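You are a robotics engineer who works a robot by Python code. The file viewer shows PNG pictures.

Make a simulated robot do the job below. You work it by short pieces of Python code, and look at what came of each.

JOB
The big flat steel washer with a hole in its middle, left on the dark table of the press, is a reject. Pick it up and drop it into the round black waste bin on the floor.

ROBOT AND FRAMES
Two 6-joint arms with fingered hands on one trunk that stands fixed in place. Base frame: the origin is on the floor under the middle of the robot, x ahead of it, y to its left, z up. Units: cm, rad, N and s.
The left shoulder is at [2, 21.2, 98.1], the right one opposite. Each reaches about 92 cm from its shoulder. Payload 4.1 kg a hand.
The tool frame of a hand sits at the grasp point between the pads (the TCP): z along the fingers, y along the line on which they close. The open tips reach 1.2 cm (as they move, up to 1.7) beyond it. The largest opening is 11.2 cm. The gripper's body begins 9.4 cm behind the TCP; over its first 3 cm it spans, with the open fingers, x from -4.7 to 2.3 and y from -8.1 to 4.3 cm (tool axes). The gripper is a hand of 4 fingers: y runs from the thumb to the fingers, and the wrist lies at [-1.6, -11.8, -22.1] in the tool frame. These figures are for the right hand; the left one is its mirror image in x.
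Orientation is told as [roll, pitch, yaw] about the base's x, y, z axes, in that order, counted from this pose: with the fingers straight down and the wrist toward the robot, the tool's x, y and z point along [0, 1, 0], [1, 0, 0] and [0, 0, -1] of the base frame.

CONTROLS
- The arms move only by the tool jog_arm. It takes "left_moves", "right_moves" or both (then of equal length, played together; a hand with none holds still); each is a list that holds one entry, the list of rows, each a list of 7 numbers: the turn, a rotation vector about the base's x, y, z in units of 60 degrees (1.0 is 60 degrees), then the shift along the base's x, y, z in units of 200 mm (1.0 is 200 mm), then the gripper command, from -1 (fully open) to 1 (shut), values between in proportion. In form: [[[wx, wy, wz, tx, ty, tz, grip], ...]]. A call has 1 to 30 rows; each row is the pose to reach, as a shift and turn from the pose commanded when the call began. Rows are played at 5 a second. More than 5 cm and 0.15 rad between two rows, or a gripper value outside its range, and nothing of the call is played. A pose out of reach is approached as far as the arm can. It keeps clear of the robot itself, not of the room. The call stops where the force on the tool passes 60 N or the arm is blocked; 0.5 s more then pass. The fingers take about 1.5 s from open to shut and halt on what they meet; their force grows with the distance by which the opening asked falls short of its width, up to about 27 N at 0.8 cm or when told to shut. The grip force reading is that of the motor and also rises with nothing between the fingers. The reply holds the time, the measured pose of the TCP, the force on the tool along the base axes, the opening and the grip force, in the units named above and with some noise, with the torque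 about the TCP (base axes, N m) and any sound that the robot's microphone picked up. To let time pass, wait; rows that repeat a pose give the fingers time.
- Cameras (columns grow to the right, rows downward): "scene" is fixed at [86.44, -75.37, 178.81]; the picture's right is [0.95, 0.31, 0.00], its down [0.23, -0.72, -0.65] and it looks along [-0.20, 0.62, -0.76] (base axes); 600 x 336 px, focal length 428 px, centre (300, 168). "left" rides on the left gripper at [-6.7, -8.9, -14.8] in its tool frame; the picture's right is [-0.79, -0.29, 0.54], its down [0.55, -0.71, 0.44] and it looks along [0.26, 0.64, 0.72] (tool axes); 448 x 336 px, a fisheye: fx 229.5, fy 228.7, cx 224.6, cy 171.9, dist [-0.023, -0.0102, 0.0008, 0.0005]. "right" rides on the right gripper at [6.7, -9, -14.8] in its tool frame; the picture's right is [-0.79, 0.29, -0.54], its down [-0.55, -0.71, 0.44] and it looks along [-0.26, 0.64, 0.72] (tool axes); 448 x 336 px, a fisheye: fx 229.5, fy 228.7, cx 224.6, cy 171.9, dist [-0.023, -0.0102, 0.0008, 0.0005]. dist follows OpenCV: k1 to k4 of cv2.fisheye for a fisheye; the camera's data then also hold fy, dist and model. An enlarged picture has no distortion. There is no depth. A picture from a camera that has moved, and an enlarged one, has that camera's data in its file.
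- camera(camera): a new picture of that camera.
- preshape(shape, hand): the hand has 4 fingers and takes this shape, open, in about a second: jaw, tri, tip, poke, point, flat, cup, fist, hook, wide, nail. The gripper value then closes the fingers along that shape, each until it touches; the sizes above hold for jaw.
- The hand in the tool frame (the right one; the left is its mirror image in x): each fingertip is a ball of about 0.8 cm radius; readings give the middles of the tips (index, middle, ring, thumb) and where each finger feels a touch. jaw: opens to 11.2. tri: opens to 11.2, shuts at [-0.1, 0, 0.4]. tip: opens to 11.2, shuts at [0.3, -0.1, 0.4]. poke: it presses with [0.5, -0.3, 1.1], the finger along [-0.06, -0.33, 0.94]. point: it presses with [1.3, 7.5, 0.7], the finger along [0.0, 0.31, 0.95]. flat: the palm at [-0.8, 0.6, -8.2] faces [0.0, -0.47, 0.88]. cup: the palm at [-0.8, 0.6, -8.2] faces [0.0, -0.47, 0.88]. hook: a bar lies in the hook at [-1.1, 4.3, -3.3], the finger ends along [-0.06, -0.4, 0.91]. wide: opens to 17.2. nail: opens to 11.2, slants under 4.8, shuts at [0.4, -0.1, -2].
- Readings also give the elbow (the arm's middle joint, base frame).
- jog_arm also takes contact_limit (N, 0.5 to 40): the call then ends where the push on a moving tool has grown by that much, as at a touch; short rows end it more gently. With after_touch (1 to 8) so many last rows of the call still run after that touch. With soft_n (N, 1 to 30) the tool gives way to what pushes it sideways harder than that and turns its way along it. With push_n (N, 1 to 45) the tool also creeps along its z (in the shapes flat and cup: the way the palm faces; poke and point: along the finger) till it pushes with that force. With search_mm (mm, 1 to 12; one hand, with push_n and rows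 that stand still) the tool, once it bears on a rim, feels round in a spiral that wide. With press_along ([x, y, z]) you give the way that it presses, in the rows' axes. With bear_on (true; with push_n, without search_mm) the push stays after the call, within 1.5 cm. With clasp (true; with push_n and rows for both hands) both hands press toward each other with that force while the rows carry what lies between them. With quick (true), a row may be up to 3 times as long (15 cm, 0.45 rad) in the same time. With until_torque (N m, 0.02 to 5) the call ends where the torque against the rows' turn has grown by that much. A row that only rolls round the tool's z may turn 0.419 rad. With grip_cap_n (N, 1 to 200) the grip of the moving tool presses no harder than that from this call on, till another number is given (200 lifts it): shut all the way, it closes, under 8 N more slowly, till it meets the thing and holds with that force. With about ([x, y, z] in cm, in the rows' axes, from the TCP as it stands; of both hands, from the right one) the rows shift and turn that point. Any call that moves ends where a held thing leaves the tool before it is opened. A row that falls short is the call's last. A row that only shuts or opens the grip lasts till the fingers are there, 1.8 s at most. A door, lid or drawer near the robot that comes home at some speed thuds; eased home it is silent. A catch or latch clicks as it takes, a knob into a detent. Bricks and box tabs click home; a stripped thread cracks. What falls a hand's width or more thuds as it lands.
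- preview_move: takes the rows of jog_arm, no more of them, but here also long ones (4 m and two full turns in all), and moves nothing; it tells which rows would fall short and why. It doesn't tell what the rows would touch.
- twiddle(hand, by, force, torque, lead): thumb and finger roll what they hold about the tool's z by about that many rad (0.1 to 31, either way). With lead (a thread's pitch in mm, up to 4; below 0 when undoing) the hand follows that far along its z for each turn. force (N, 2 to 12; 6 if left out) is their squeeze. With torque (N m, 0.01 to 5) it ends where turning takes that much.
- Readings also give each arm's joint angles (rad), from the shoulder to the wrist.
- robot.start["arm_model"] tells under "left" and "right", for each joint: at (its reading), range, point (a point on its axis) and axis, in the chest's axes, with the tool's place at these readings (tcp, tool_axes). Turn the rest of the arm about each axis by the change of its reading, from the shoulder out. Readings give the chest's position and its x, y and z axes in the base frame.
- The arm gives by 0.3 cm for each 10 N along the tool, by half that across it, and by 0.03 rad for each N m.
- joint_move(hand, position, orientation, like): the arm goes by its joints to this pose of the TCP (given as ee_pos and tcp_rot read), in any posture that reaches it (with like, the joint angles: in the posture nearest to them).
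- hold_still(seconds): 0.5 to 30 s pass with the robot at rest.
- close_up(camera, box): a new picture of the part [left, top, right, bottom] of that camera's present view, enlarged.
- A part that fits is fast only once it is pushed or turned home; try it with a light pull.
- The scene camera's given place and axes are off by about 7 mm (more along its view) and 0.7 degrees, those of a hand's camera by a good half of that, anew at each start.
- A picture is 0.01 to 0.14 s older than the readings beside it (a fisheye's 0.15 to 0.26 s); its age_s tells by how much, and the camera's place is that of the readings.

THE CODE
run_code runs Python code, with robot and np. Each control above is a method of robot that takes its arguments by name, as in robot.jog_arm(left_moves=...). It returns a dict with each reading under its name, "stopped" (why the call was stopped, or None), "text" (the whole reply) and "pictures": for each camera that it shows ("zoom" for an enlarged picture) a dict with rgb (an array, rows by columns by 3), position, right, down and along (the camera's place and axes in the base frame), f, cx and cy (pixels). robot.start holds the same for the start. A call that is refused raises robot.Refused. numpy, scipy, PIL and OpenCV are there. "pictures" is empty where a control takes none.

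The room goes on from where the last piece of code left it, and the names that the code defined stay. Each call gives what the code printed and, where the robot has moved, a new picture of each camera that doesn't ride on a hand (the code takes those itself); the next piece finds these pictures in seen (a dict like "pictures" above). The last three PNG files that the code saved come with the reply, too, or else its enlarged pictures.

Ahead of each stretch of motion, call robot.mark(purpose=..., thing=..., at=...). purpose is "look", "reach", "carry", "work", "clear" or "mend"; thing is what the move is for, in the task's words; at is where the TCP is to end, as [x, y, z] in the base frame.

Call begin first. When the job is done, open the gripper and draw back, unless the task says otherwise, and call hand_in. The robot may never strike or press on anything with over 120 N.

Request:
begin()

```text
The code runs in /workdir/runs/start0.
time_s: 0.0
left_ee_pos: [47.35, 19.1, 113.55]
left_tcp_rot: [-0.001, 0.0, 0.001]
left_ft_force: [-0.5, -0.1, 0.1]
left_moment: [0.03, -0.02, -0.02]
left_width: 11.14
left_grasp_force: 0.1
left_shape: jaw
left_fingertips: [[-1.2, 6.24, 0.41], [1.06, 6.44, 0.39], [3.35, 6.48, -0.05], [0.0, -6.41, 0.18]]
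left_joint angles: [-0.503, 0.08, 0.0, 1.815, -0.737, 0.909, 0.75]
left_elbow: [7.69, 31.0, 133.95]
right_ee_pos: [51.09, -26.31, 106.32]
right_tcp_rot: [0.001, -0.002, 0.001]
right_ft_force: [0.3, 0.2, -0.1]
right_moment: [0.03, 0.03, -0.04]
right_width: 11.14
right_grasp_force: 0.1
right_shape: jaw
right_fingertips: [[1.23, 6.25, 0.5], [-1.11, 6.4, 0.46], [-3.41, 6.39, -0.02], [0.01, -6.31, 0.23]]
right_joint angles: [-0.232, 0.133, 0.0, 1.901, -0.745, 0.639, 0.618]
right_elbow: [10.34, -31.53, 132.89]
chest position: [0.07, -0.05, 98.15]
chest axes: [[1.0, 0.0, 0.0], [0.0, 1.0, 0.0], [0.0, 0.0, 1.0]]
at 0 s; pictures: scene
```

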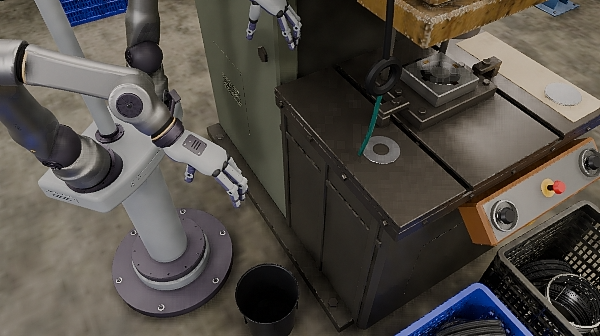

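```python
from PIL import Image
import numpy as np
print(robot.start.keys())
S=robot.start['pictures']['scene']
print({k:v for k,v in S.items() if k!='rgb'})
def save(p,name,scale=1):
    im=Image.fromarray(np.asarray(p['rgb']).astype('uint8'))
    if scale!=1: im=im.resize((int(im.width*scale),int(im.height*scale)),Image.LANCZOS)
    im.save(name)
save(S,'s0.png',2.5)
L=robot.camera(camera='left')['pictures']['left']
R=robot.camera(camera='right')['pictures']['right']
save(L,'l0.png',2);save(R,'r0.png',2)
for p in (L,R):print({k:v for k,v in p.items() if k!='rgb'})
print(robot.start['arm_model'])
```

```text
dict_keys(['stopped', 'text', 'time_s', 'left_ee_pos', 'left_tcp_rot', 'left_ft_force', 'left_moment', 'left_width', 'left_grasp_force', 'left_shape', 'left_fingertips', 'left_joint angles', 'left_elbow', 'right_ee_pos', 'right_tcp_rot', 'right_ft_force', 'right_moment', 'right_width', 'right_grasp_force', 'right_shape', 'right_fingertips', 'right_joint angles', 'right_elbow', 'chest position', 'chest axes', 'pictures', 'arm_model'])
{'position': array([ 86.44, -75.37, 178.81]), 'right': array([0.9516, 0.3072, 0.    ]), 'down': array([ 0.2328, -0.7213, -0.6523]), 'along': array([-0.2004,  0.6208, -0.7579]), 'f': 428.4, 'cx': 300.0, 'cy': 168.0, 'age_s': 0.053}
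{'position': array([ 38.27,  12.72, 128.2 ]), 'right': array([-0.2866, -0.7915, -0.5397]), 'down': array([-0.709 ,  0.5542, -0.4363]), 'along': array([ 0.6444,  0.2575, -0.72  ]), 'f': 229.5, 'cx': 224.6, 'cy': 171.9, 'fy': 228.7, 'dist': array([-0.023 , -0.0102,  0.0008,  0.0005]), 'model': 'fisheye', 'age_s': 0.25}
{'position': array([ 42.14, -19.48, 121.16]), 'right': array([ 0.2872, -0.792 ,  0.5389]), 'down': array([-0.7106, -0.5534, -0.4346]), 'along': array([ 0.6423, -0.2582, -0.7217]), 'f': 229.5, 'cx': 224.6, 'cy': 171.9, 'fy': 228.7, 'dist': array([-0.023 , -0.0102,  0.0008,  0.0005]), 'model': 'fisheye', 'age_s': 0.217}
{'left': {'at': [-0.50318, 0.08116, 0.0, 1.81479, -0.73635, 0.90932, 0.75119], 'range': [[-2.25147, 2.25147], [-1.46608, 2.05949], [0.0, 0.0], [0.03491, 2.56563], [-2.86234, 2.86234], [-2.00713, 2.00713], [-3.00197, 3.00197]], 'point': [[2.0, 15.66, -15.14], [2.0, 21.19, 0.0], [2.79, 24.6, 10.61], [7.82, 30.81, 35.67], [16.29, 26.62, 37.81], [35.55, 20.91, 37.64], [39.77, 20.9, 32.05]], 'axis': [[0.0, 0.3429, 0.9394], [0.4822, 0.823, -0.3004], [0.0, 0.0, 0.0], [0.4822, 0.823, -0.3004], [-0.8302, 0.5387, 0.1434], [0.5452, 0.7308, 0.4107], [-0.6018, 0.0002, 0.7986]], 'slides': [False, False, False, False, False, False, False], 'tcp': [47.37, 19.25, 15.5], 'tool_axes': [[0.0002, 1.0, -0.0001], [1.0, -0.0002, 0.0], [0.0, -0.0001, -1.0]]}, 'right': {'at': [-0.23195, 0.13212, 0.0, 1.90049, -0.74491, 0.63897, 0.61802], 'range': [[-2.25147, 2.25147], [-1.46608, 2.05949], [0.0, 0.0], [0.03491, 2.56563], [-2.86234, 2.86234], [-2.00713, 2.00713], [-3.00197, 3.00197]], 'point': [[2.0, -15.66, -15.14], [2.0, -21.19, 0.0], [3.43, -24.67, 10.51], [10.28, -31.84, 34.88], [19.68, -29.5, 34.94], [39.22, -27.99, 30.47], [43.43, -27.98, 24.88]], 'axis': [[0.0, 0.3429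, -0.9394], [-0.2299, 0.9142, 0.3337], [0.0, 0.0, 0.0], [-0.2299, 0.9142, 0.3337], [0.8712, 0.3461, -0.3481], [-0.4631, 0.8149, -0.3486], [0.6021, 0.0006, -0.7985]], 'slides': [False, False, False, False, False, False, False], 'tcp': [51.04, -26.32, 8.34], 'tool_axes': [[-0.0006, 1.0, 0.0003], [1.0, 0.0006, 0.0003], [0.0003, 0.0003, -1.0]]}}
at 0 s; pictures: s0.png, l0.png, r0.png
```

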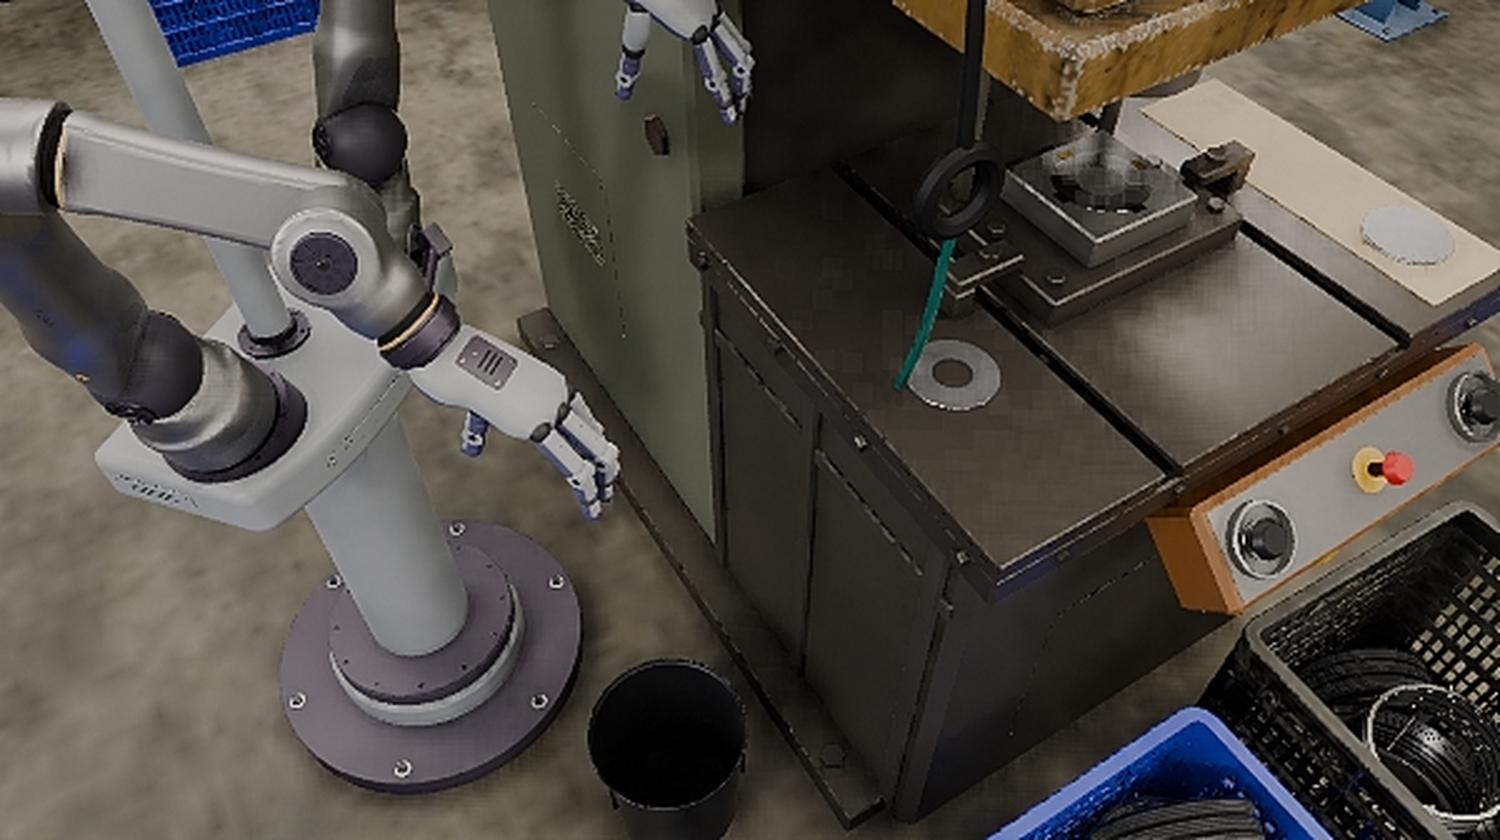

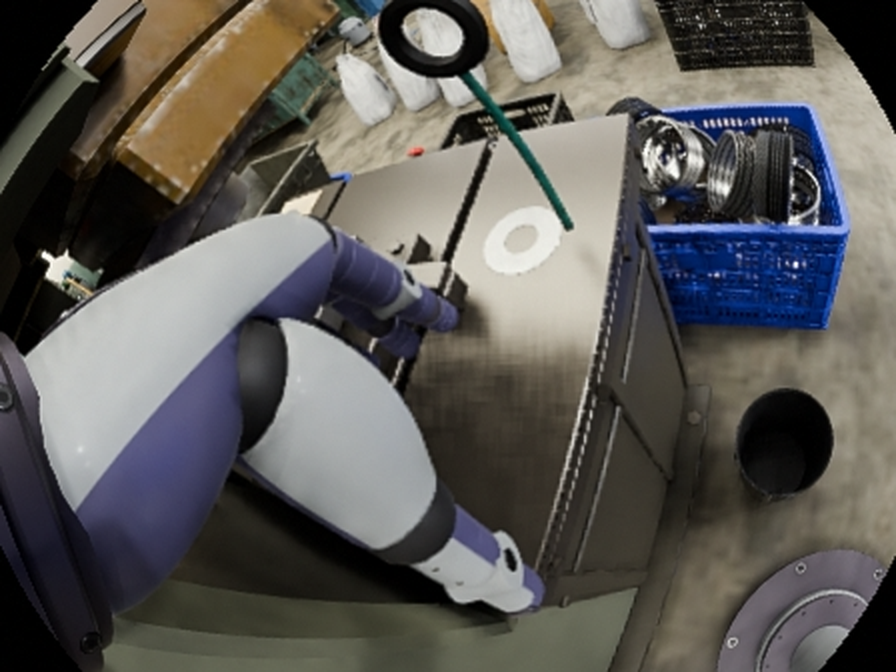

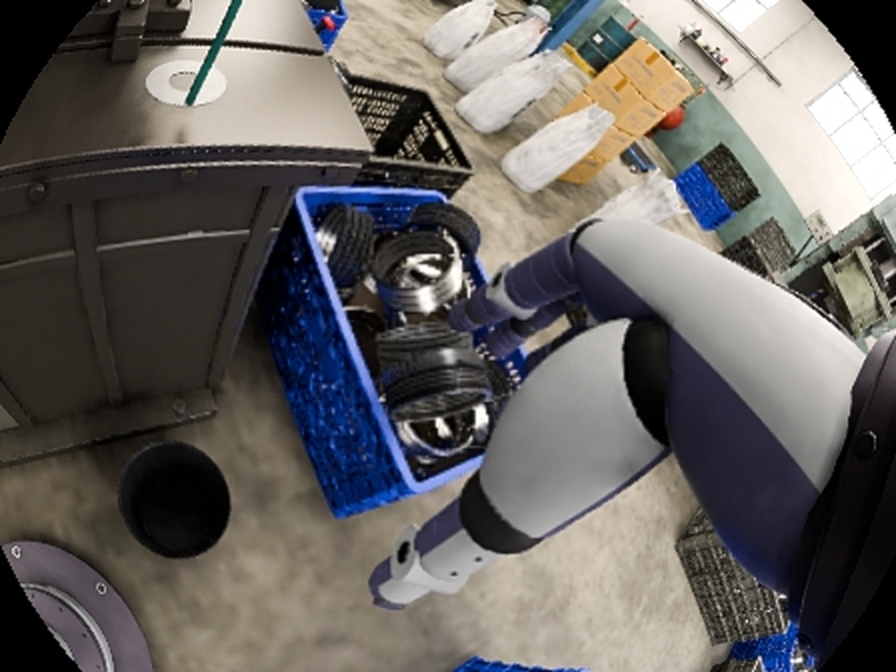

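```python
Z1=robot.close_up(camera='scene',box=[340,110,430,180])['pictures']['zoom']
Z2=robot.close_up(camera='left',box=[225,85,305,150])['pictures']['zoom']
Z3=robot.close_up(camera='right',box=[55,10,135,70])['pictures']['zoom']
for i,p in enumerate((Z1,Z2,Z3)):
    print(p['rgb'].shape,{k:v for k,v in p.items() if k!='rgb'}); save(p,f'z{i}.png',1.5)
```

```text
(336, 600, 3) {'position': array([ 86.44, -75.37, 178.81]), 'right': array([0.9516, 0.3072, 0.    ]), 'down': array([ 0.2328, -0.7213, -0.6523]), 'along': array([-0.2004,  0.6208, -0.7579]), 'f': 2056.1, 'cx': -108.0, 'cy': 278.4, 'age_s': 0.053}
(448, 448, 3) {'position': array([ 38.27,  12.72, 128.2 ]), 'right': array([-0.2866, -0.7915, -0.5397]), 'down': array([-0.709 ,  0.5542, -0.4363]), 'along': array([ 0.6444,  0.2575, -0.72  ]), 'f': 1157.8, 'cx': -2.2, 'cy': 523.3, 'age_s': 0.25}
(448, 448, 3) {'position': array([ 42.14, -19.48, 121.16]), 'right': array([ 0.2872, -0.792 ,  0.5389]), 'down': array([-0.7106, -0.5534, -0.4346]), 'along': array([ 0.6423, -0.2582, -0.7217]), 'f': 528.7, 'cx': 685.4, 'cy': 687.7, 'age_s': 0.217}
at 0 s; pictures: z0.png, z1.png, z2.png
```

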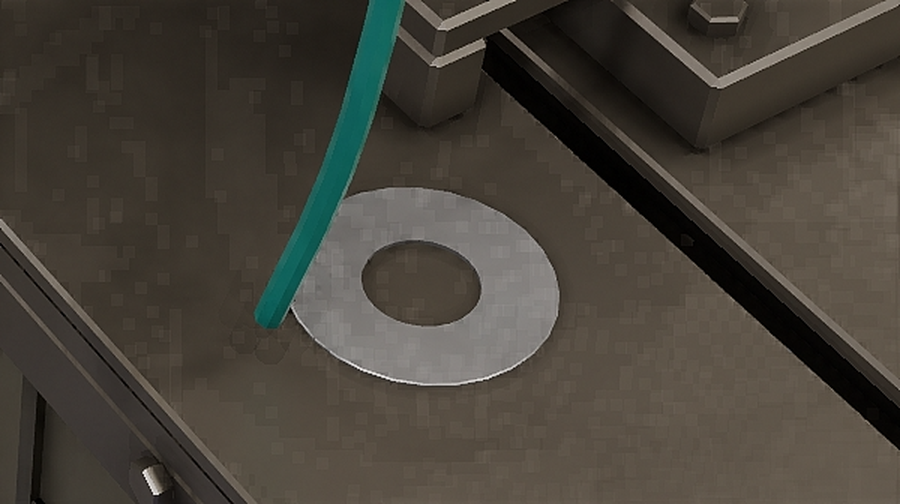

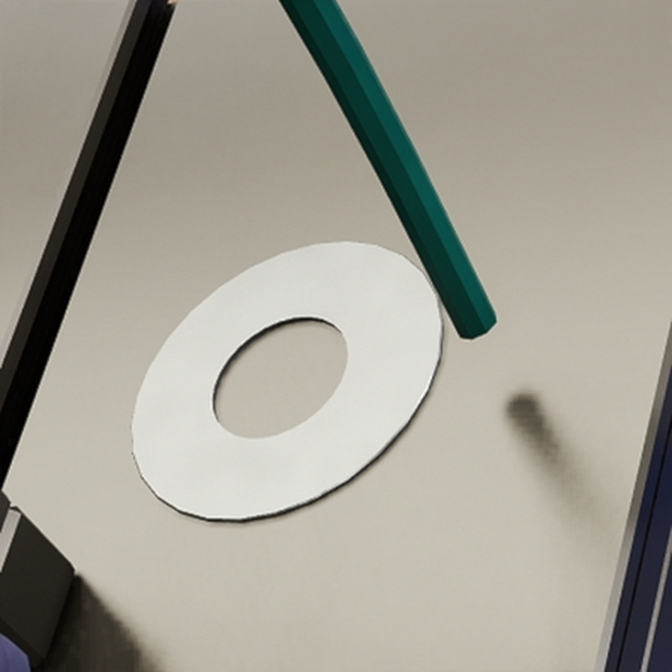

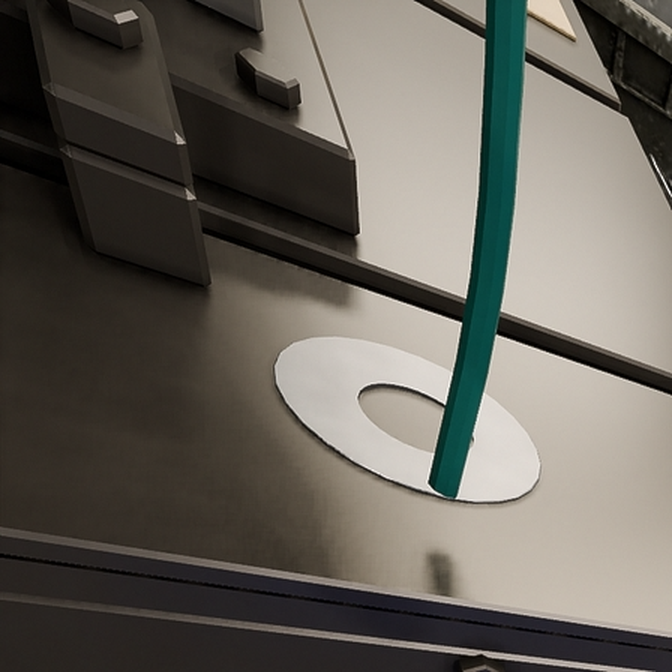

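```python
import cv2
def ray(p,u,v):
    if p.get('model')=='fisheye':
        K=np.array([[p['f'],0,p['cx']],[0,p['fy'],p['cy']],[0,0,1]])
        x,y=cv2.fisheye.undistortPoints(np.array([[[u,v]]],float),K,np.array(p['dist']))[0,0]
    else:
        x=(u-p['cx'])/p['f'];y=(v-p['cy'])/p['f']
    d=p['along']+x*p['right']+y*p['down']
    return np.array(p['position']),d/np.linalg.norm(d)
def tri(*rs):
    A=np.zeros((3,3));b=np.zeros(3)
    for o,d in rs:
        M=np.eye(3)-np.outer(d,d);A+=M;b+=M@o
    X=np.linalg.solve(A,b)
    return X.round(2),[round(float(np.linalg.norm(np.cross(X-o,d))),2) for o,d in rs]
def onz(p,u,v,z):
    o,d=ray(p,u,v);return o+d*(z-o[2])/d[2]
def proj(p,X):
    X=np.atleast_2d(X)-p['position']
    c=np.stack([X@p['right'],X@p['down'],X@p['along']],1)
    if p.get('model')=='fisheye':
        r=np.hypot(c[:,0],c[:,1]);th=np.arctan2(r,c[:,2]);k=p['dist']
        td=th*(1+k[0]*th**2+k[1]*th**4+k[2]*th**6+k[3]*th**8)
        return np.stack([p['cx']+p['f']*td*c[:,0]/r,p['cy']+p['fy']*td*c[:,1]/r],1)
    return np.stack([p['cx']+p['f']*c[:,0]/c[:,2],p['cy']+p['f']*c[:,1]/c[:,2]],1)
print('washer',tri(ray(Z1,422/1.5,283/1.5),ray(Z2,281/1.5,377/1.5),ray(Z3,413/1.5,420/1.5)))
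print('hose end',tri(ray(Z1,268/1.5,320/1.5),ray(Z2,477/1.5,328/1.5),ray(Z3,444/1.5,490/1.5)))
print('ring',tri(ray(S,960/2.5,190/2.5),ray(L,433/2,33/2)))
print('hose top',tri(ray(S,948/2.5,242/2.5),ray(L,467/2,77/2)))
print('bin',tri(ray(S,667/2.5,735/2.5),ray(L,785/2,441/2),ray(R,175/2,499/2)))
print('table corner',tri(ray(S,1000/2.5,570/2.5),ray(L,630/2,115/2),ray(R,372/2,150/2)))
Z4=robot.close_up(camera='scene',box=[320,0,480,160])['pictures']['zoom']
Z5=robot.close_up(camera='scene',box=[220,250,320,336])['pictures']['zoom']
Z6=robot.close_up(camera='left',box=[130,0,330,170])['pictures']['zoom']
for i,p in enumerate((Z4,Z5,Z6)):
    save(p,f'z{i}.png',2)
```

```text
washer (array([82.39, 12.91, 87.77]), [0.39, 0.4, 0.14])
hose end (array([77.17,  7.4 , 89.61]), [0.28, 0.38, 0.1])
ring (array([ 79.99,   7.41, 117.17]), [0.39, 0.39])
hose top (array([ 79.83,   7.26, 111.32]), [0.16, 0.16])
bin (array([ 52.61, -12.91,  24.33]), [0.4, 0.47, 0.11])
table corner (array([ 91.96, -12.03,  87.4 ]), [0.41, 0.5, 0.15])
at 0 s; pictures: z0.png, z1.png, z2.png
```

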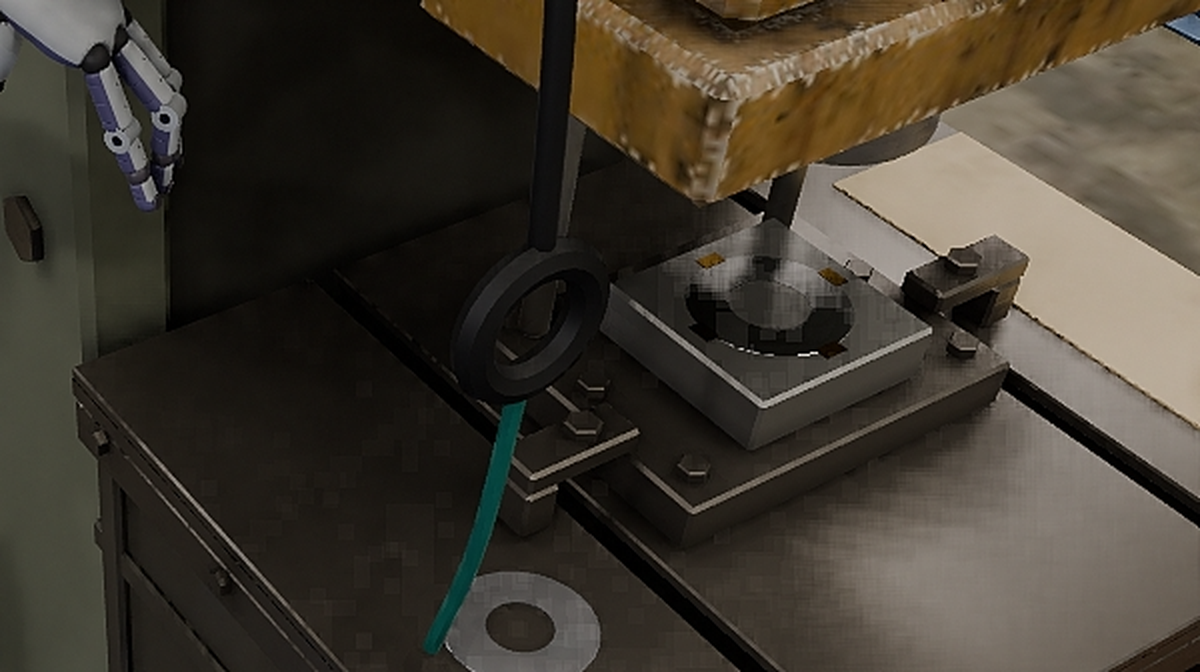

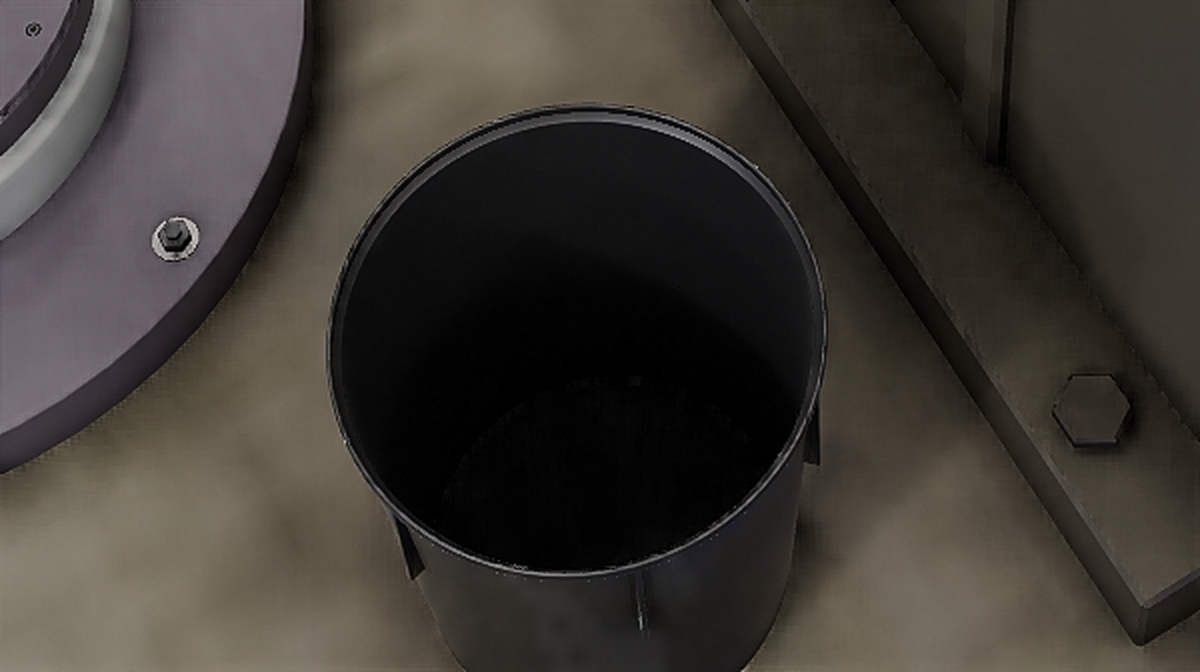

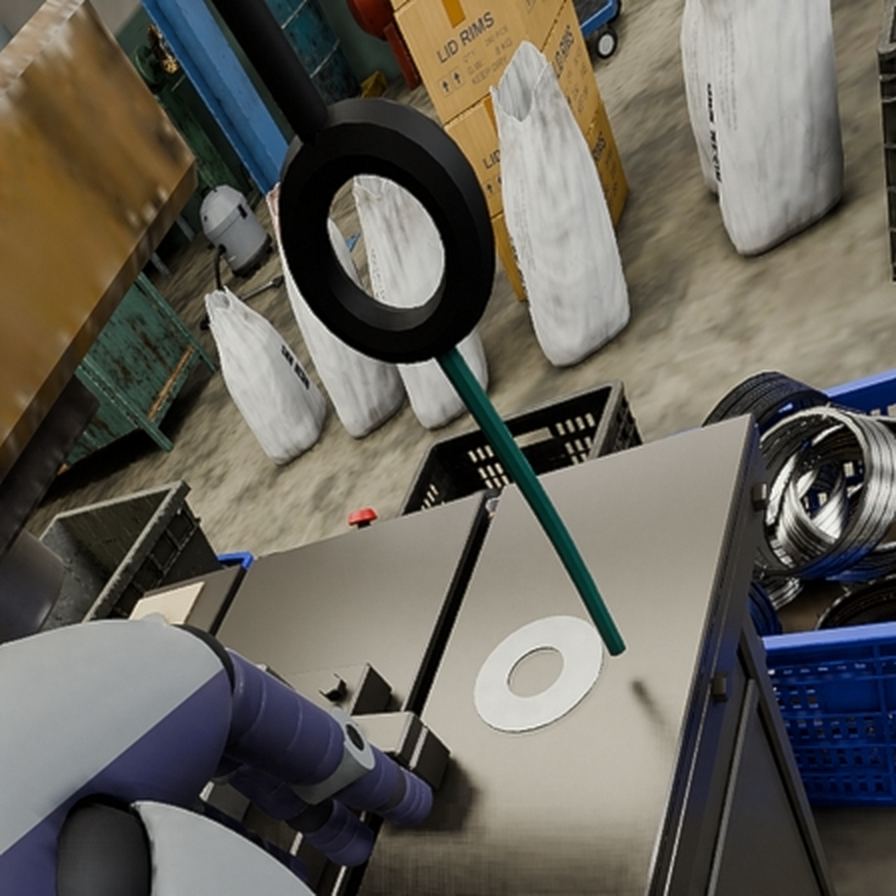

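```python
from scipy.optimize import least_squares
def contours(p,thr):
    g=cv2.cvtColor(np.asarray(p['rgb']).astype('uint8'),cv2.COLOR_RGB2GRAY)
    m=(g>thr).astype('uint8')
    cs,h=cv2.findContours(m,cv2.RETR_CCOMP,cv2.CHAIN_APPROX_NONE)
    return [c[:,0,:] for c in cs if len(c)>100]
def fitc(P):
    f=lambda q:np.hypot(P[:,0]-q[0],P[:,1]-q[1])-q[2]
    r=least_squares(f,[*P[:,:2].mean(0),4],loss='cauchy',f_scale=0.05);return r.x.round(2),np.median(abs(r.fun)).round(3)
for p,t in ((Z1,115),(Z2,208),(Z3,205)):
    for c in contours(p,t):
        P=np.array([onz(p,u,v,87.7) for u,v in c]);print(len(c),fitc(P))
    print()
zt=87.5
for n,(u,v) in dict(c_near=(1000,570),c_back=(690,218),slot1=(1172,472),slot2=(838,165),clampfoot=(952,318),diecorner=(1052,325),far=(1405,345)).items():
    print(n,onz(S,u/2.5,v/2.5,zt).round(1))
print('clamp foot',onz(Z1,425/1.5,127/1.5,zt),onz(Z1,385/1.5,95/1.5,zt),onz(Z1,470/1.5,105/1.5,zt))
print('clamp top',tri(ray(Z1,441/1.5,30/1.5),ray(Z3,181/1.5,138/1.5)))
print('ram corner bottom',tri(ray(Z4,708/2,203/2),ray(Z6,198/2,175/2)))
print('ram corner bottom',tri(ray(Z4,708/2,203/2),ray(L,178/2,203/2)))
print('ram corner top',tri(ray(Z4,725/2,92/2),ray(L,115/2,155/2)))
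print('ram corner top',tri(ray(Z4,725/2,92/2),ray(L,325/2,5/2)))
print('ram corner2 bottom',tri(ray(Z4,422/2,8/2),ray(L,178/2,203/2)))
pts=[(330,350),(825,320),(590,104),(570,576),(400,185),(760,180),(400,515),(750,500)]
for z in (24,26):
    print(z,fitc(np.array([onz(Z5,u/2,v/2,z) for u,v in pts])))
```

```text
122 (array([78.62, 23.29, 17.73]), np.float64(0.108))
1034 (array([83.19, 13.08,  4.92]), np.float64(0.656))
409 (array([92.05, 35.63,  5.14]), np.float64(0.458))
139 (array([78.89, 33.75,  4.73]), np.float64(0.231))

562 (array([82.2 , 12.66,  5.47]), np.float64(0.023))
242 (array([82.24, 12.66,  2.48]), np.float64(0.014))

247 (array([79.04, 11.52,  1.56]), np.float64(0.208))
186 (array([82.63, 13.06,  5.44]), np.float64(0.041))
226 (array([85.1 , 15.71,  1.91]), np.float64(0.234))

c_near [ 92.3 -11.8  87.5]
c_back [43.6 31.  87.5]
slot1 [107.9   6.4  87.5]
slot2 [59.5 48.5 87.5]
clampfoot [80.8 22.7 87.5]
diecorner [92.6 25.2 87.5]
far [133.3  34.8  87.5]
clamp foot [81.03575135 22.59965785 87.5       ] [79.02890508 24.02442443 87.5       ] [82.61286013 24.52936156 87.5       ]
clamp top (array([80.94, 21.9 , 93.58]), [0.01, 0.01])
ram corner bottom (array([ 87.74,  12.43, 123.01]), [0.34, 0.34])
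ram corner bottom (array([ 87.11,  36.02, 115.58]), [6.04, 6.04])
ram corner top (array([ 85.36,  34.43, 124.91]), [6.73, 6.73])
ram corner top (array([ 87.1 ,  13.75, 126.61]), [2.17, 2.17])
ram corner2 bottom (array([ 68.37,  29.2 , 123.13]), [0.35, 0.35])
24 (array([ 52.77, -11.93,  12.08]), np.float64(0.034))
26 (array([ 53.21, -12.75,  11.93]), np.float64(0.033))
at 0 s; pictures: none, as the robot has not moved
```

```python
from scipy.spatial.transform import Rotation as Rot, Slerp
R0=np.array([[0,1,0],[1,0,0],[0,0,-1.]]).T
def RR(r,p,y): return Rot.from_euler('xyz',[r,p,y],degrees=True)
cur=dict(p=np.array([47.37,19.2,113.6]),r=RR(0,0,0),g=-1.)
def row(p,r,g): return [*((r*cur['r'].inv()).as_rotvec()/(np.pi/3)),*((np.array(p)-cur['p'])/20),float(g)]
C=np.array([82.35,12.8])
for yaw in (0,-10,-20,-30,-40):
  for pit in (0,-4):
    y=np.array([np.cos(np.radians(yaw)),np.sin(np.radians(yaw))])
    T=C-4*y
    rows=[row([*T,z],RR(0,pit,yaw),0.3) for z in (95,90,88,86.5)]
    r=robot.preview_move(left_moves=[rows]);print(yaw,pit,T.round(1),r['text'])
```

```text
0 0 [78.4 12.8] left hand would fall short: row 1 (row 1: the arm is stretched; short by 1.6 cm and 0.0 rad; another posture of the arm reaches the last pose)
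left fingertips at the last pose, as now bent (base frame): [[84.7, 11.6, 86.1], [84.8, 13.9, 86.1], [84.8, 16.2, 86.5], [72.0, 12.9, 86.3]]
0 -4 [78.4 12.8] every row is in reach
left fingertips at the last pose, as now bent (base frame): [[84.7, 11.6, 86.5], [84.8, 13.9, 86.5], [84.7, 16.2, 86.9], [72.0, 12.9, 85.8]]
-10 0 [78.4 13.5] left hand would fall short: row 1 (row 1: the arm is stretched; short by 2.1 cm and 0.017 rad; another posture of the arm reaches the last pose)
left fingertips at the last pose, as now bent (base frame): [[84.4, 11.3, 86.1], [84.9, 13.5, 86.1], [85.3, 15.8, 86.5], [72.1, 14.7, 86.3]]
-10 -4 [78.4 13.5] every row is in reach
left fingertips at the last pose, as now bent (base frame): [[84.4, 11.3, 86.5], [84.9, 13.5, 86.5], [85.3, 15.8, 86.9], [72.1, 14.6, 85.8]]
-20 0 [78.6 14.2] left hand would fall short: row 1, 2, 3, 4 (row 1: the arm is stretched; short by 3.4 cm and 0.035 rad; no clear posture reaches the last pose from here; it does with the tool turned by [0.105, -0.244, 0.0] rad about the base axes)
left fingertips at the last pose, as now bent (base frame): [[84.1, 10.9, 86.1], [85.0, 13.1, 86.1], [85.8, 15.2, 86.5], [72.6, 16.4, 86.3]]
-20 -4 [78.6 14.2] left hand would fall short: row 1 (row 1: the arm is stretched; short by 1.2 cm and 0.017 rad; another posture of the arm reaches the last pose)
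left fingertips at the last pose, as now bent (base frame): [[84.1, 10.9, 86.5], [85.0, 13.1, 86.5], [85.8, 15.2, 86.9], [72.6, 16.4, 85.8]]
-30 0 [78.9 14.8] left hand would fall short: row 1, 2, 3, 4 (row 1: the arm is stretched; short by 5.2 cm and 0.07 rad; no clear posture reaches the last pose from here; it does with the tool turned by [-0.262, -0.454, 0.0] rad about the base axes)
left fingertips at the last pose, as now bent (base frame): [[83.8, 10.7, 86.1], [85.0, 12.6, 86.1], [86.1, 14.6, 86.5], [73.4, 18.1, 86.3]]
-30 -4 [78.9 14.8] left hand would fall short: row 1, 2, 3, 4 (row 1: the arm is stretched; short by 3.3 cm and 0.052 rad; no clear posture reaches the last pose from here; it does with the tool turned by [0.07, -0.244, 0.017] rad about the base axes)
left fingertips at the last pose, as now bent (base frame): [[83.8, 10.7, 86.5], [85.0, 12.6, 86.5], [86.1, 14.6, 86.9], [73.4, 18.0, 85.8]]
-40 0 [79.3 15.4] left hand would fall short: row 1, 2, 3, 4 (row 1: the arm is stretched; short by 7.2 cm and 0.14 rad; no clear posture reaches the last pose from here; it does with the tool turned by [0.052, -0.524, 0.0] rad about the base axes)
left fingertips at the last pose, as now bent (base frame): [[83.3, 10.5, 86.1], [84.9, 12.1, 86.1], [86.4, 13.9, 86.5], [74.4, 19.5, 86.3]]
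-40 -4 [79.3 15.4] left hand would fall short: row 1, 2, 3, 4 (row 1: the arm is stretched; short by 5.7 cm and 0.105 rad; no clear posture reaches the last pose from here; it does with the tool turned by [0.401, -0.332, 0.035] rad about the base axes)
left fingertips at the last pose, as now bent (base frame): [[83.4, 10.4, 86.5], [84.9, 12.1, 86.5], [86.4, 13.9, 86.9], [74.4, 19.5, 85.8]]
at 0 s; pictures: scene
```

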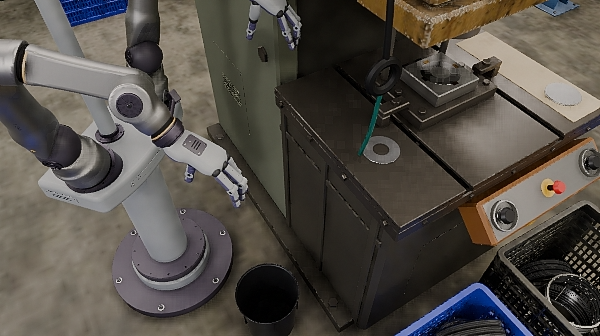

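```python
AM=robot.start['arm_model']['left']; CH=np.array([0,0,98.1])
def fk(q):
    Rm=np.eye(3);t=np.zeros(3);pts=[]
    for i in range(7):
        p=np.array(AM['point'][i]);a=np.array(AM['axis'][i])
        pts.append(Rm@p+t+CH)
        Ri=Rot.from_rotvec(a*(q[i]-AM['at'][i])).as_matrix()
        t=t+Rm@(p-Ri@p);Rm=Rm@Ri
    return Rm@np.array(AM['tcp'])+t+CH,Rm@np.array(AM['tool_axes']).T,np.array(pts)
idx=[0,1,3,4,5,6]
rng=np.array(AM['range'])
def ik(p,r,q0):
    Rt=r.as_matrix()@R0
    def f(x):
        q=np.zeros(7);q[idx]=x;P,Rm,_=fk(q)
        return np.r_[P-p,30*Rot.from_matrix(Rm@Rt.T).as_rotvec()]
    s=least_squares(f,np.clip(np.array(q0)[idx],rng[idx,0]+1e-3,rng[idx,1]-1e-3),bounds=(rng[idx,0],rng[idx,1]))
    q=np.zeros(7);q[idx]=s.x;return q,np.linalg.norm(s.fun)
def nt(P):
    P=np.atleast_2d(P);d=P[:,:2]-[92.3,-11.8];return np.c_[d@[.66,.751],d@[-.751,.66],P[:,2]].round(1)
def path(keys,q0,n=8,show=True):
    q=np.array(q0)
    for (p0,r0),(p1,r1) in zip(keys[:-1],keys[1:]):
        sl=Slerp([0,1],Rot.concatenate([r0,r1]))
        for s in np.linspace(0,1,n+1)[1:]:
            q,e=ik(np.array(p0)*(1-s)+np.array(p1)*s,sl(s),q)
        pts=fk(q)[2]
        if show: print(np.round(p1,1),'err',round(e,2),'q',q.round(2),'elbow',pts[3].round(0),'wrist',pts[5].round(0),'nt',nt(pts[[3,5]]).tolist())
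    return q
q0=np.array(AM['at'])
K=[(cur['p'],cur['r']),([68,16,99],RR(0,-6,-5)),([78.4,13.3,92],RR(0,-4,-8)),([78.4,13.3,88],RR(0,-2,-8)),([78.4,13.3,86.5],RR(0,-2,-8))]
qg=path(K,q0)
print()
for z,pit,yaw in ((70,0,-35),(60,0,-35),(50,0,-35),(45,0,-35),(40,0,-35),(50,10,-35),(40,10,-35),(35,0,-35),(35,-10,-35)):
    K2=[K[-1],([70,16,101],RR(0,-4,-8)),([52,-5,101],RR(0,0,-25)),([51,-11.5,z],RR(0,pit,yaw))]
    q=path(K2[:-1],qg,show=False);path(K2[-2:],q,n=12)
```

```text
[68 16 99] err 0.0 q [-0.25  0.62  0.    1.54 -0.97  0.45  0.81] elbow [ 26.  25. 127.] wrist [ 54.  19. 120.] nt [[-16.1, 74.2, 126.5], [-2.2, 48.9, 119.8]]
[78.4 13.3 92. ] err 0.0 q [-0.23  1.11  0.    0.7  -0.51  0.71  0.24] elbow [ 36.  18. 113.] wrist [ 65.  17. 113.] nt [[-14.6, 62.0, 113.2], [3.7, 39.1, 113.3]]
[78.4 13.3 88. ] err 0.0 q [-0.21  1.17  0.    0.7  -0.51  0.69  0.25] elbow [ 37.  18. 111.] wrist [ 66.  17. 110.] nt [[-14.2, 61.3, 111.2], [4.1, 38.4, 109.7]]
[78.4 13.3 86.5] err 0.0 q [-0.2   1.17  0.    0.75 -0.53  0.65  0.28] elbow [ 37.  18. 111.] wrist [ 66.  17. 108.] nt [[-13.9, 61.4, 111.1], [4.1, 38.4, 108.2]]

[ 51.  -11.5  70. ] err 0.0 q [-0.35  1.12  0.    1.87 -2.8   0.37  2.44] elbow [ 35.  14. 114.] wrist [42. -3. 92.] nt [[-18.3, 60.2, 114.3], [-26.7, 43.1, 92.1]]
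[ 51.  -11.5  60. ] err 0.91 q [-0.3   1.36  0.    1.73 -2.86  0.46  2.46] elbow [ 38.  13. 106.] wrist [42. -4. 83.] nt [[-17.9, 57.2, 105.9], [-27.3, 42.4, 82.5]]
[ 51.  -11.5  50. ] err 1.92 q [-0.24  1.61  0.    1.5  -2.86  0.48  2.41] elbow [38. 11. 96.] wrist [43. -5. 73.] nt [[-18.6, 55.9, 96.5], [-27.9, 41.5, 72.8]]
[ 51.  -11.5  45. ] err 2.24 q [-0.21  1.74  0.    1.34 -2.86  0.45  2.38] elbow [37. 11. 91.] wrist [43. -6. 68.] nt [[-19.4, 56.2, 91.4], [-28.0, 41.2, 67.9]]
[ 51.  -11.5  40. ] err 2.4 q [-0.17  1.89  0.    1.14 -2.86  0.39  2.34] elbow [36. 10. 86.] wrist [43. -6. 63.] nt [[-20.6, 57.2, 86.0], [-28.0, 40.9, 62.9]]
[ 51.  -11.5  50. ] err 0.0 q [-0.26  1.6   0.    1.45 -2.61  0.31  2.18] elbow [38. 11. 97.] wrist [46. -6. 74.] nt [[-18.9, 55.8, 96.9], [-26.2, 39.1, 73.9]]
[ 51.  -11.5  40. ] err 0.0 q [-0.18  1.87  0.    1.12 -2.61  0.25  2.1 ] elbow [36. 10. 87.] wrist [46. -6. 64.] nt [[-20.6, 57.0, 86.5], [-26.2, 39.1, 63.9]]
[ 51.  -11.5  35. ] err 2.28 q [-0.13  2.06  0.    0.87 -2.86  0.29  2.29] elbow [33. 10. 80.] wrist [43. -6. 58.] nt [[-22.6, 59.2, 80.0], [-27.8, 41.0, 57.9]]
[ 51.  -11.5  35. ] err 6.14 q [-0.18  2.06  0.    0.94 -2.86  0.49  2.35] elbow [33.  9. 81.] wrist [41. -7. 58.] nt [[-23.7, 58.5, 80.5], [-30.8, 41.7, 57.7]]
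at 0 s; pictures: none, as the robot has not moved
```

```python
from scipy.interpolate import CubicSpline, PchipInterpolator
def show(r,keys=('left_ee_pos','left_tcp_rot','left_ft_force','left_moment','left_width','left_grasp_force','left_fingertips')):
    print(r['text'] if 0 else '\n'.join(l for l in r['text'].split('\n') if not l.startswith(('right_','chest'))))
def plan(keys,n):
    # keys: list of (p,[r,p,y] deg,g); smooth path from the commanded pose
    e0=cur['r'].as_euler('xyz',degrees=True)
    A=np.array([[*cur['p'],*e0,cur['g']]]+[[*p,*e,g] for p,e,g in keys])
    d=np.r_[0,np.cumsum(np.linalg.norm(np.diff(A[:,:3],axis=0),axis=1)+0.3*np.linalg.norm(np.diff(A[:,3:6],axis=0),axis=1)+1e-3)]
    f=PchipInterpolator(d/d[-1],A)
    u=np.linspace(0,1,n+1)[1:];s=0.45*u+0.55*(3*u**2-2*u**3)
    return [(a[:3],RR(*a[3:6]),float(np.clip(a[6],-1,1))) for a in f(s)]
def go(poses,**kw):
    rows=[row(*x) for x in poses]
    r=robot.jog_arm(left_moves=[rows],**kw)
    if r['stopped'] is None and 'push_n' not in kw:
        cur.update(p=np.array(poses[-1][0],float),r=poses[-1][1],g=poses[-1][2])
    else:
        cur.update(p=np.array(r['left_ee_pos']),r=Rot.from_euler('xyz',r['left_tcp_rot']),g=poses[-1][2])
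    show(r);return r
hover=[77.9,13.6,92.0]
robot.mark(purpose='reach',thing='steel washer',at=hover)
r=robot.preshape(shape='nail',hand='left');show(r)
g4=1-2*4.2/11.2
P=plan([([66,16.3,100],[0,-5,-5],g4),(hover,[0,-3,-8],g4)],13)
print(robot.preview_move(left_moves=[[row(*x) for x in P]])['text'])
r=go(P)
L1=robot.camera(camera='left')['pictures']['left'];save(L1,'l1.png',2)
R1=robot.camera(camera='right')['pictures']['right']
Zr=robot.close_up(camera='right',box=[30,0,150,75])['pictures']['zoom'];save(Zr,'zr.png',2)
Zs=robot.close_up(camera='scene',box=[310,70,430,180])['pictures']['zoom'];save(Zs,'zs.png',2)
```

```text
time_s: 0.9
left_ee_pos: [47.35, 19.1, 113.55]
left_tcp_rot: [-0.001, 0.0, 0.001]
left_ft_force: [0.5, 0.2, -0.9]
left_moment: [0.02, -0.02, 0.0]
left_width: 10.82
left_grasp_force: 0.1
left_shape: nail
left_fingertips: [[-1.22, 6.24, 0.36], [1.09, -1.48, -3.4], [2.72, -1.88, -3.79], [0.0, -6.41, 0.18]]
left_joint angles: [-0.503, 0.08, 0.0, 1.815, -0.737, 0.909, 0.752]
left_elbow: [7.69, 31.0, 133.95]
every row is in reach
left fingertips at the last pose, as now bent (base frame): [[83.9, 11.6, 91.9], [76.4, 15.0, 95.2], [76.2, 16.6, 95.6], [71.6, 14.5, 91.4]]
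time_s: 4.0
left_ee_pos: [77.95, 13.74, 92.02]
left_tcp_rot: [-0.003, -0.054, -0.142]
left_ft_force: [-0.4, 0.8, -0.9]
left_moment: [-0.05, -0.03, 0.0]
left_width: 4.2
left_grasp_force: 0.0
left_shape: nail
left_fingertips: [[-0.94, 2.86, -1.82], [1.15, -1.61, -3.52], [2.72, -2.07, -4.57], [-0.13, -3.02, -1.81]]
left_joint angles: [-0.227, 1.105, 0.0, 0.714, -0.494, 0.726, 0.234]
left_elbow: [36.09, 18.62, 113.22]
left joints allow a turn about the tool's z of: [0.175, -0.698]
at 4 s; pictures: scene, l1.png, zr.png, zs.png
```

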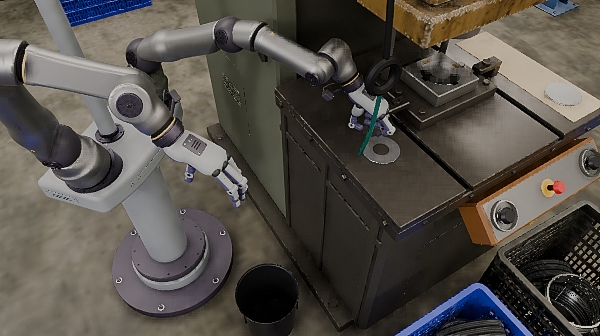

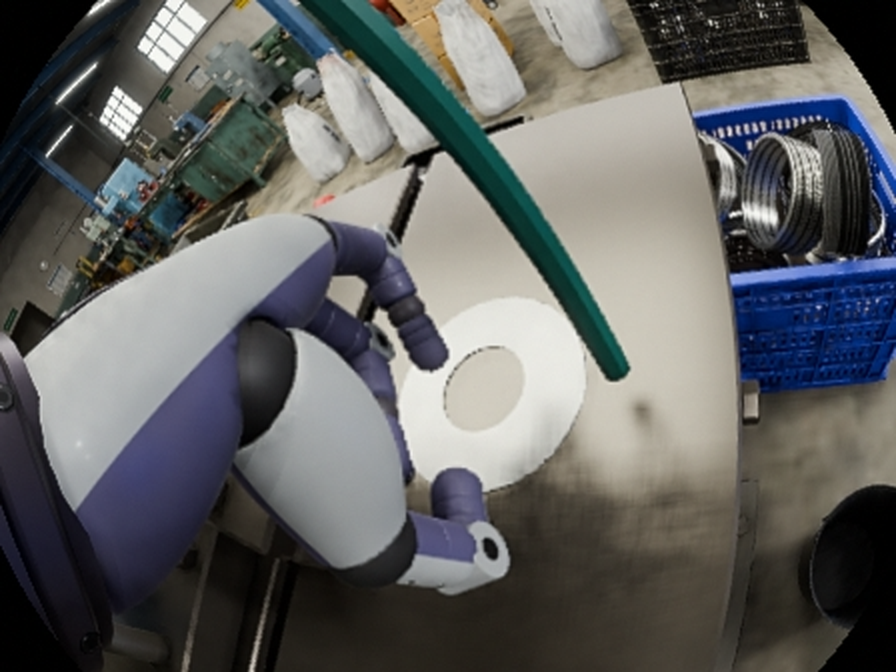

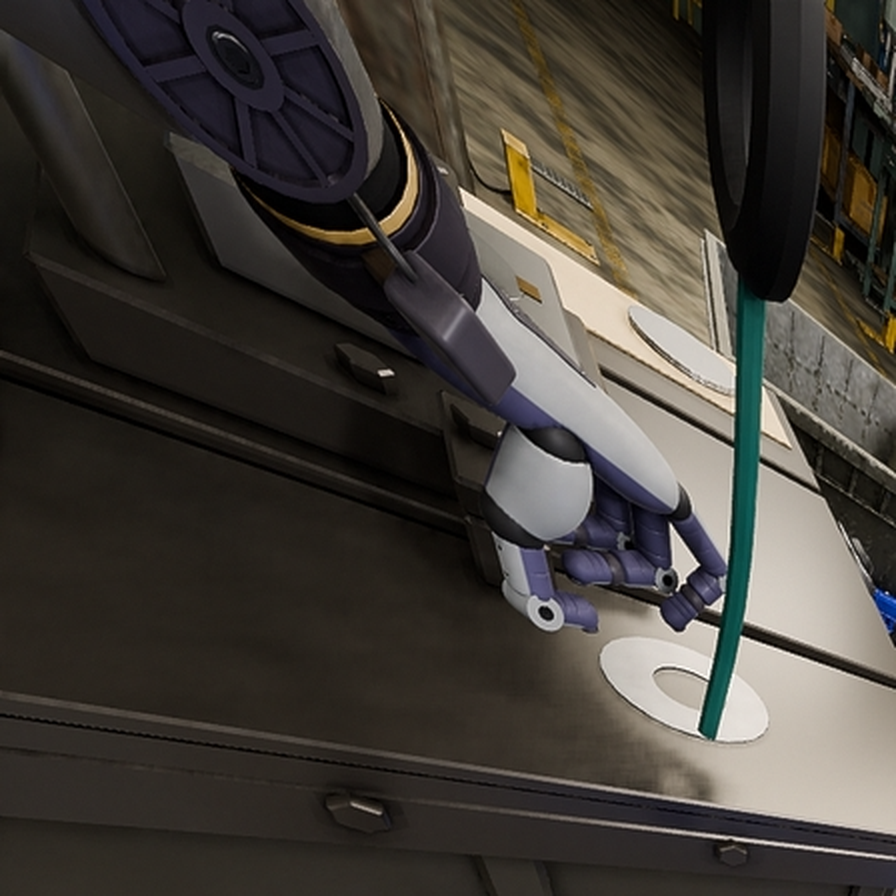

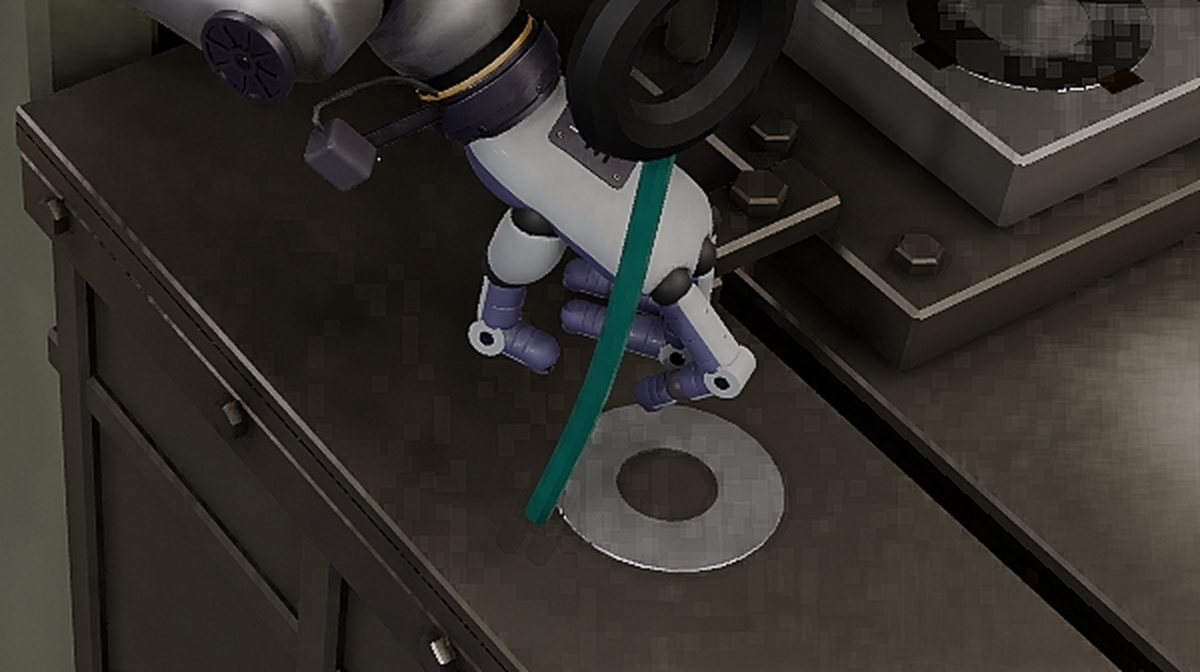

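```python
Z7=robot.close_up(camera='left',box=[185,140,305,260])['pictures']['zoom']
for c in contours(Z7,215):
    for z in (87.3,87.6,87.9):
        P=np.array([onz(Z7,u,v,z) for u,v in c]);print(len(c),z,fitc(P))
for c in contours(Z2,208):
    for z in (87.3,87.6,87.9):
        P=np.array([onz(Z2,u,v,z) for u,v in c]);print('far',len(c),z,fitc(P))
def tips(r):
    Rm=Rot.from_euler('xyz',r['left_tcp_rot']).as_matrix()@R0
    return np.array(r['left_ee_pos'])+np.array(r['left_fingertips'])@Rm.T
T=tips(r);print(T.round(2))
def overlay(p,name,T,sc=2):
    im=cv2.resize(np.asarray(p['rgb']).astype('uint8'),None,fx=sc,fy=sc,interpolation=cv2.INTER_CUBIC)
    for X in T:
        uv=proj(p,X)[0];rad=p['f']*0.8/((X-p['position'])@p['along'])
        cv2.circle(im,tuple(int(round(a*sc)) for a in uv),int(rad*sc),(255,0,0),1)
    Image.fromarray(im).save(name)
overlay(Z7,'o1.png',T[[0,3]])
Zs2=robot.close_up(camera='scene',box=[345,110,405,170])['pictures']['zoom'];overlay(Zs2,'o2.png',T[[0,3]])
Zr2=robot.close_up(camera='right',box=[65,25,120,65])['pictures']['zoom'];overlay(Zr2,'o3.png',T[[0,3]])
```

```text
141 87.3 (array([-4534.18, -2051.04,  5054.51]), np.float64(0.086))
141 87.6 (array([-5360.61, -2415.24,  5957.41]), np.float64(0.085))
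141 87.9 (array([-3680.12, -1661.81,  4115.55]), np.float64(0.083))
1878 87.3 (array([82.57, 11.04,  4.17]), np.float64(0.689))
1878 87.6 (array([82.33, 11.  ,  4.1 ]), np.float64(0.677))
1878 87.9 (array([82.09, 10.96,  4.03]), np.float64(0.666))
far 562 87.3 (array([82.63, 12.66,  5.52]), np.float64(0.024))
far 562 87.6 (array([82.31, 12.66,  5.48]), np.float64(0.024))
far 562 87.9 (array([81.98, 12.66,  5.44]), np.float64(0.023))
far 242 87.3 (array([82.67, 12.66,  2.5 ]), np.float64(0.014))
far 242 87.6 (array([82.35, 12.66,  2.48]), np.float64(0.014))
far 242 87.9 (array([82.02, 12.66,  2.47]), np.float64(0.014))
[[80.55 12.42 93.99]
 [76.33 15.14 95.44]
 [76.05 16.77 96.46]
 [74.85 14.06 93.66]]
at 4 s; pictures: o1.png, o2.png, o3.png
```

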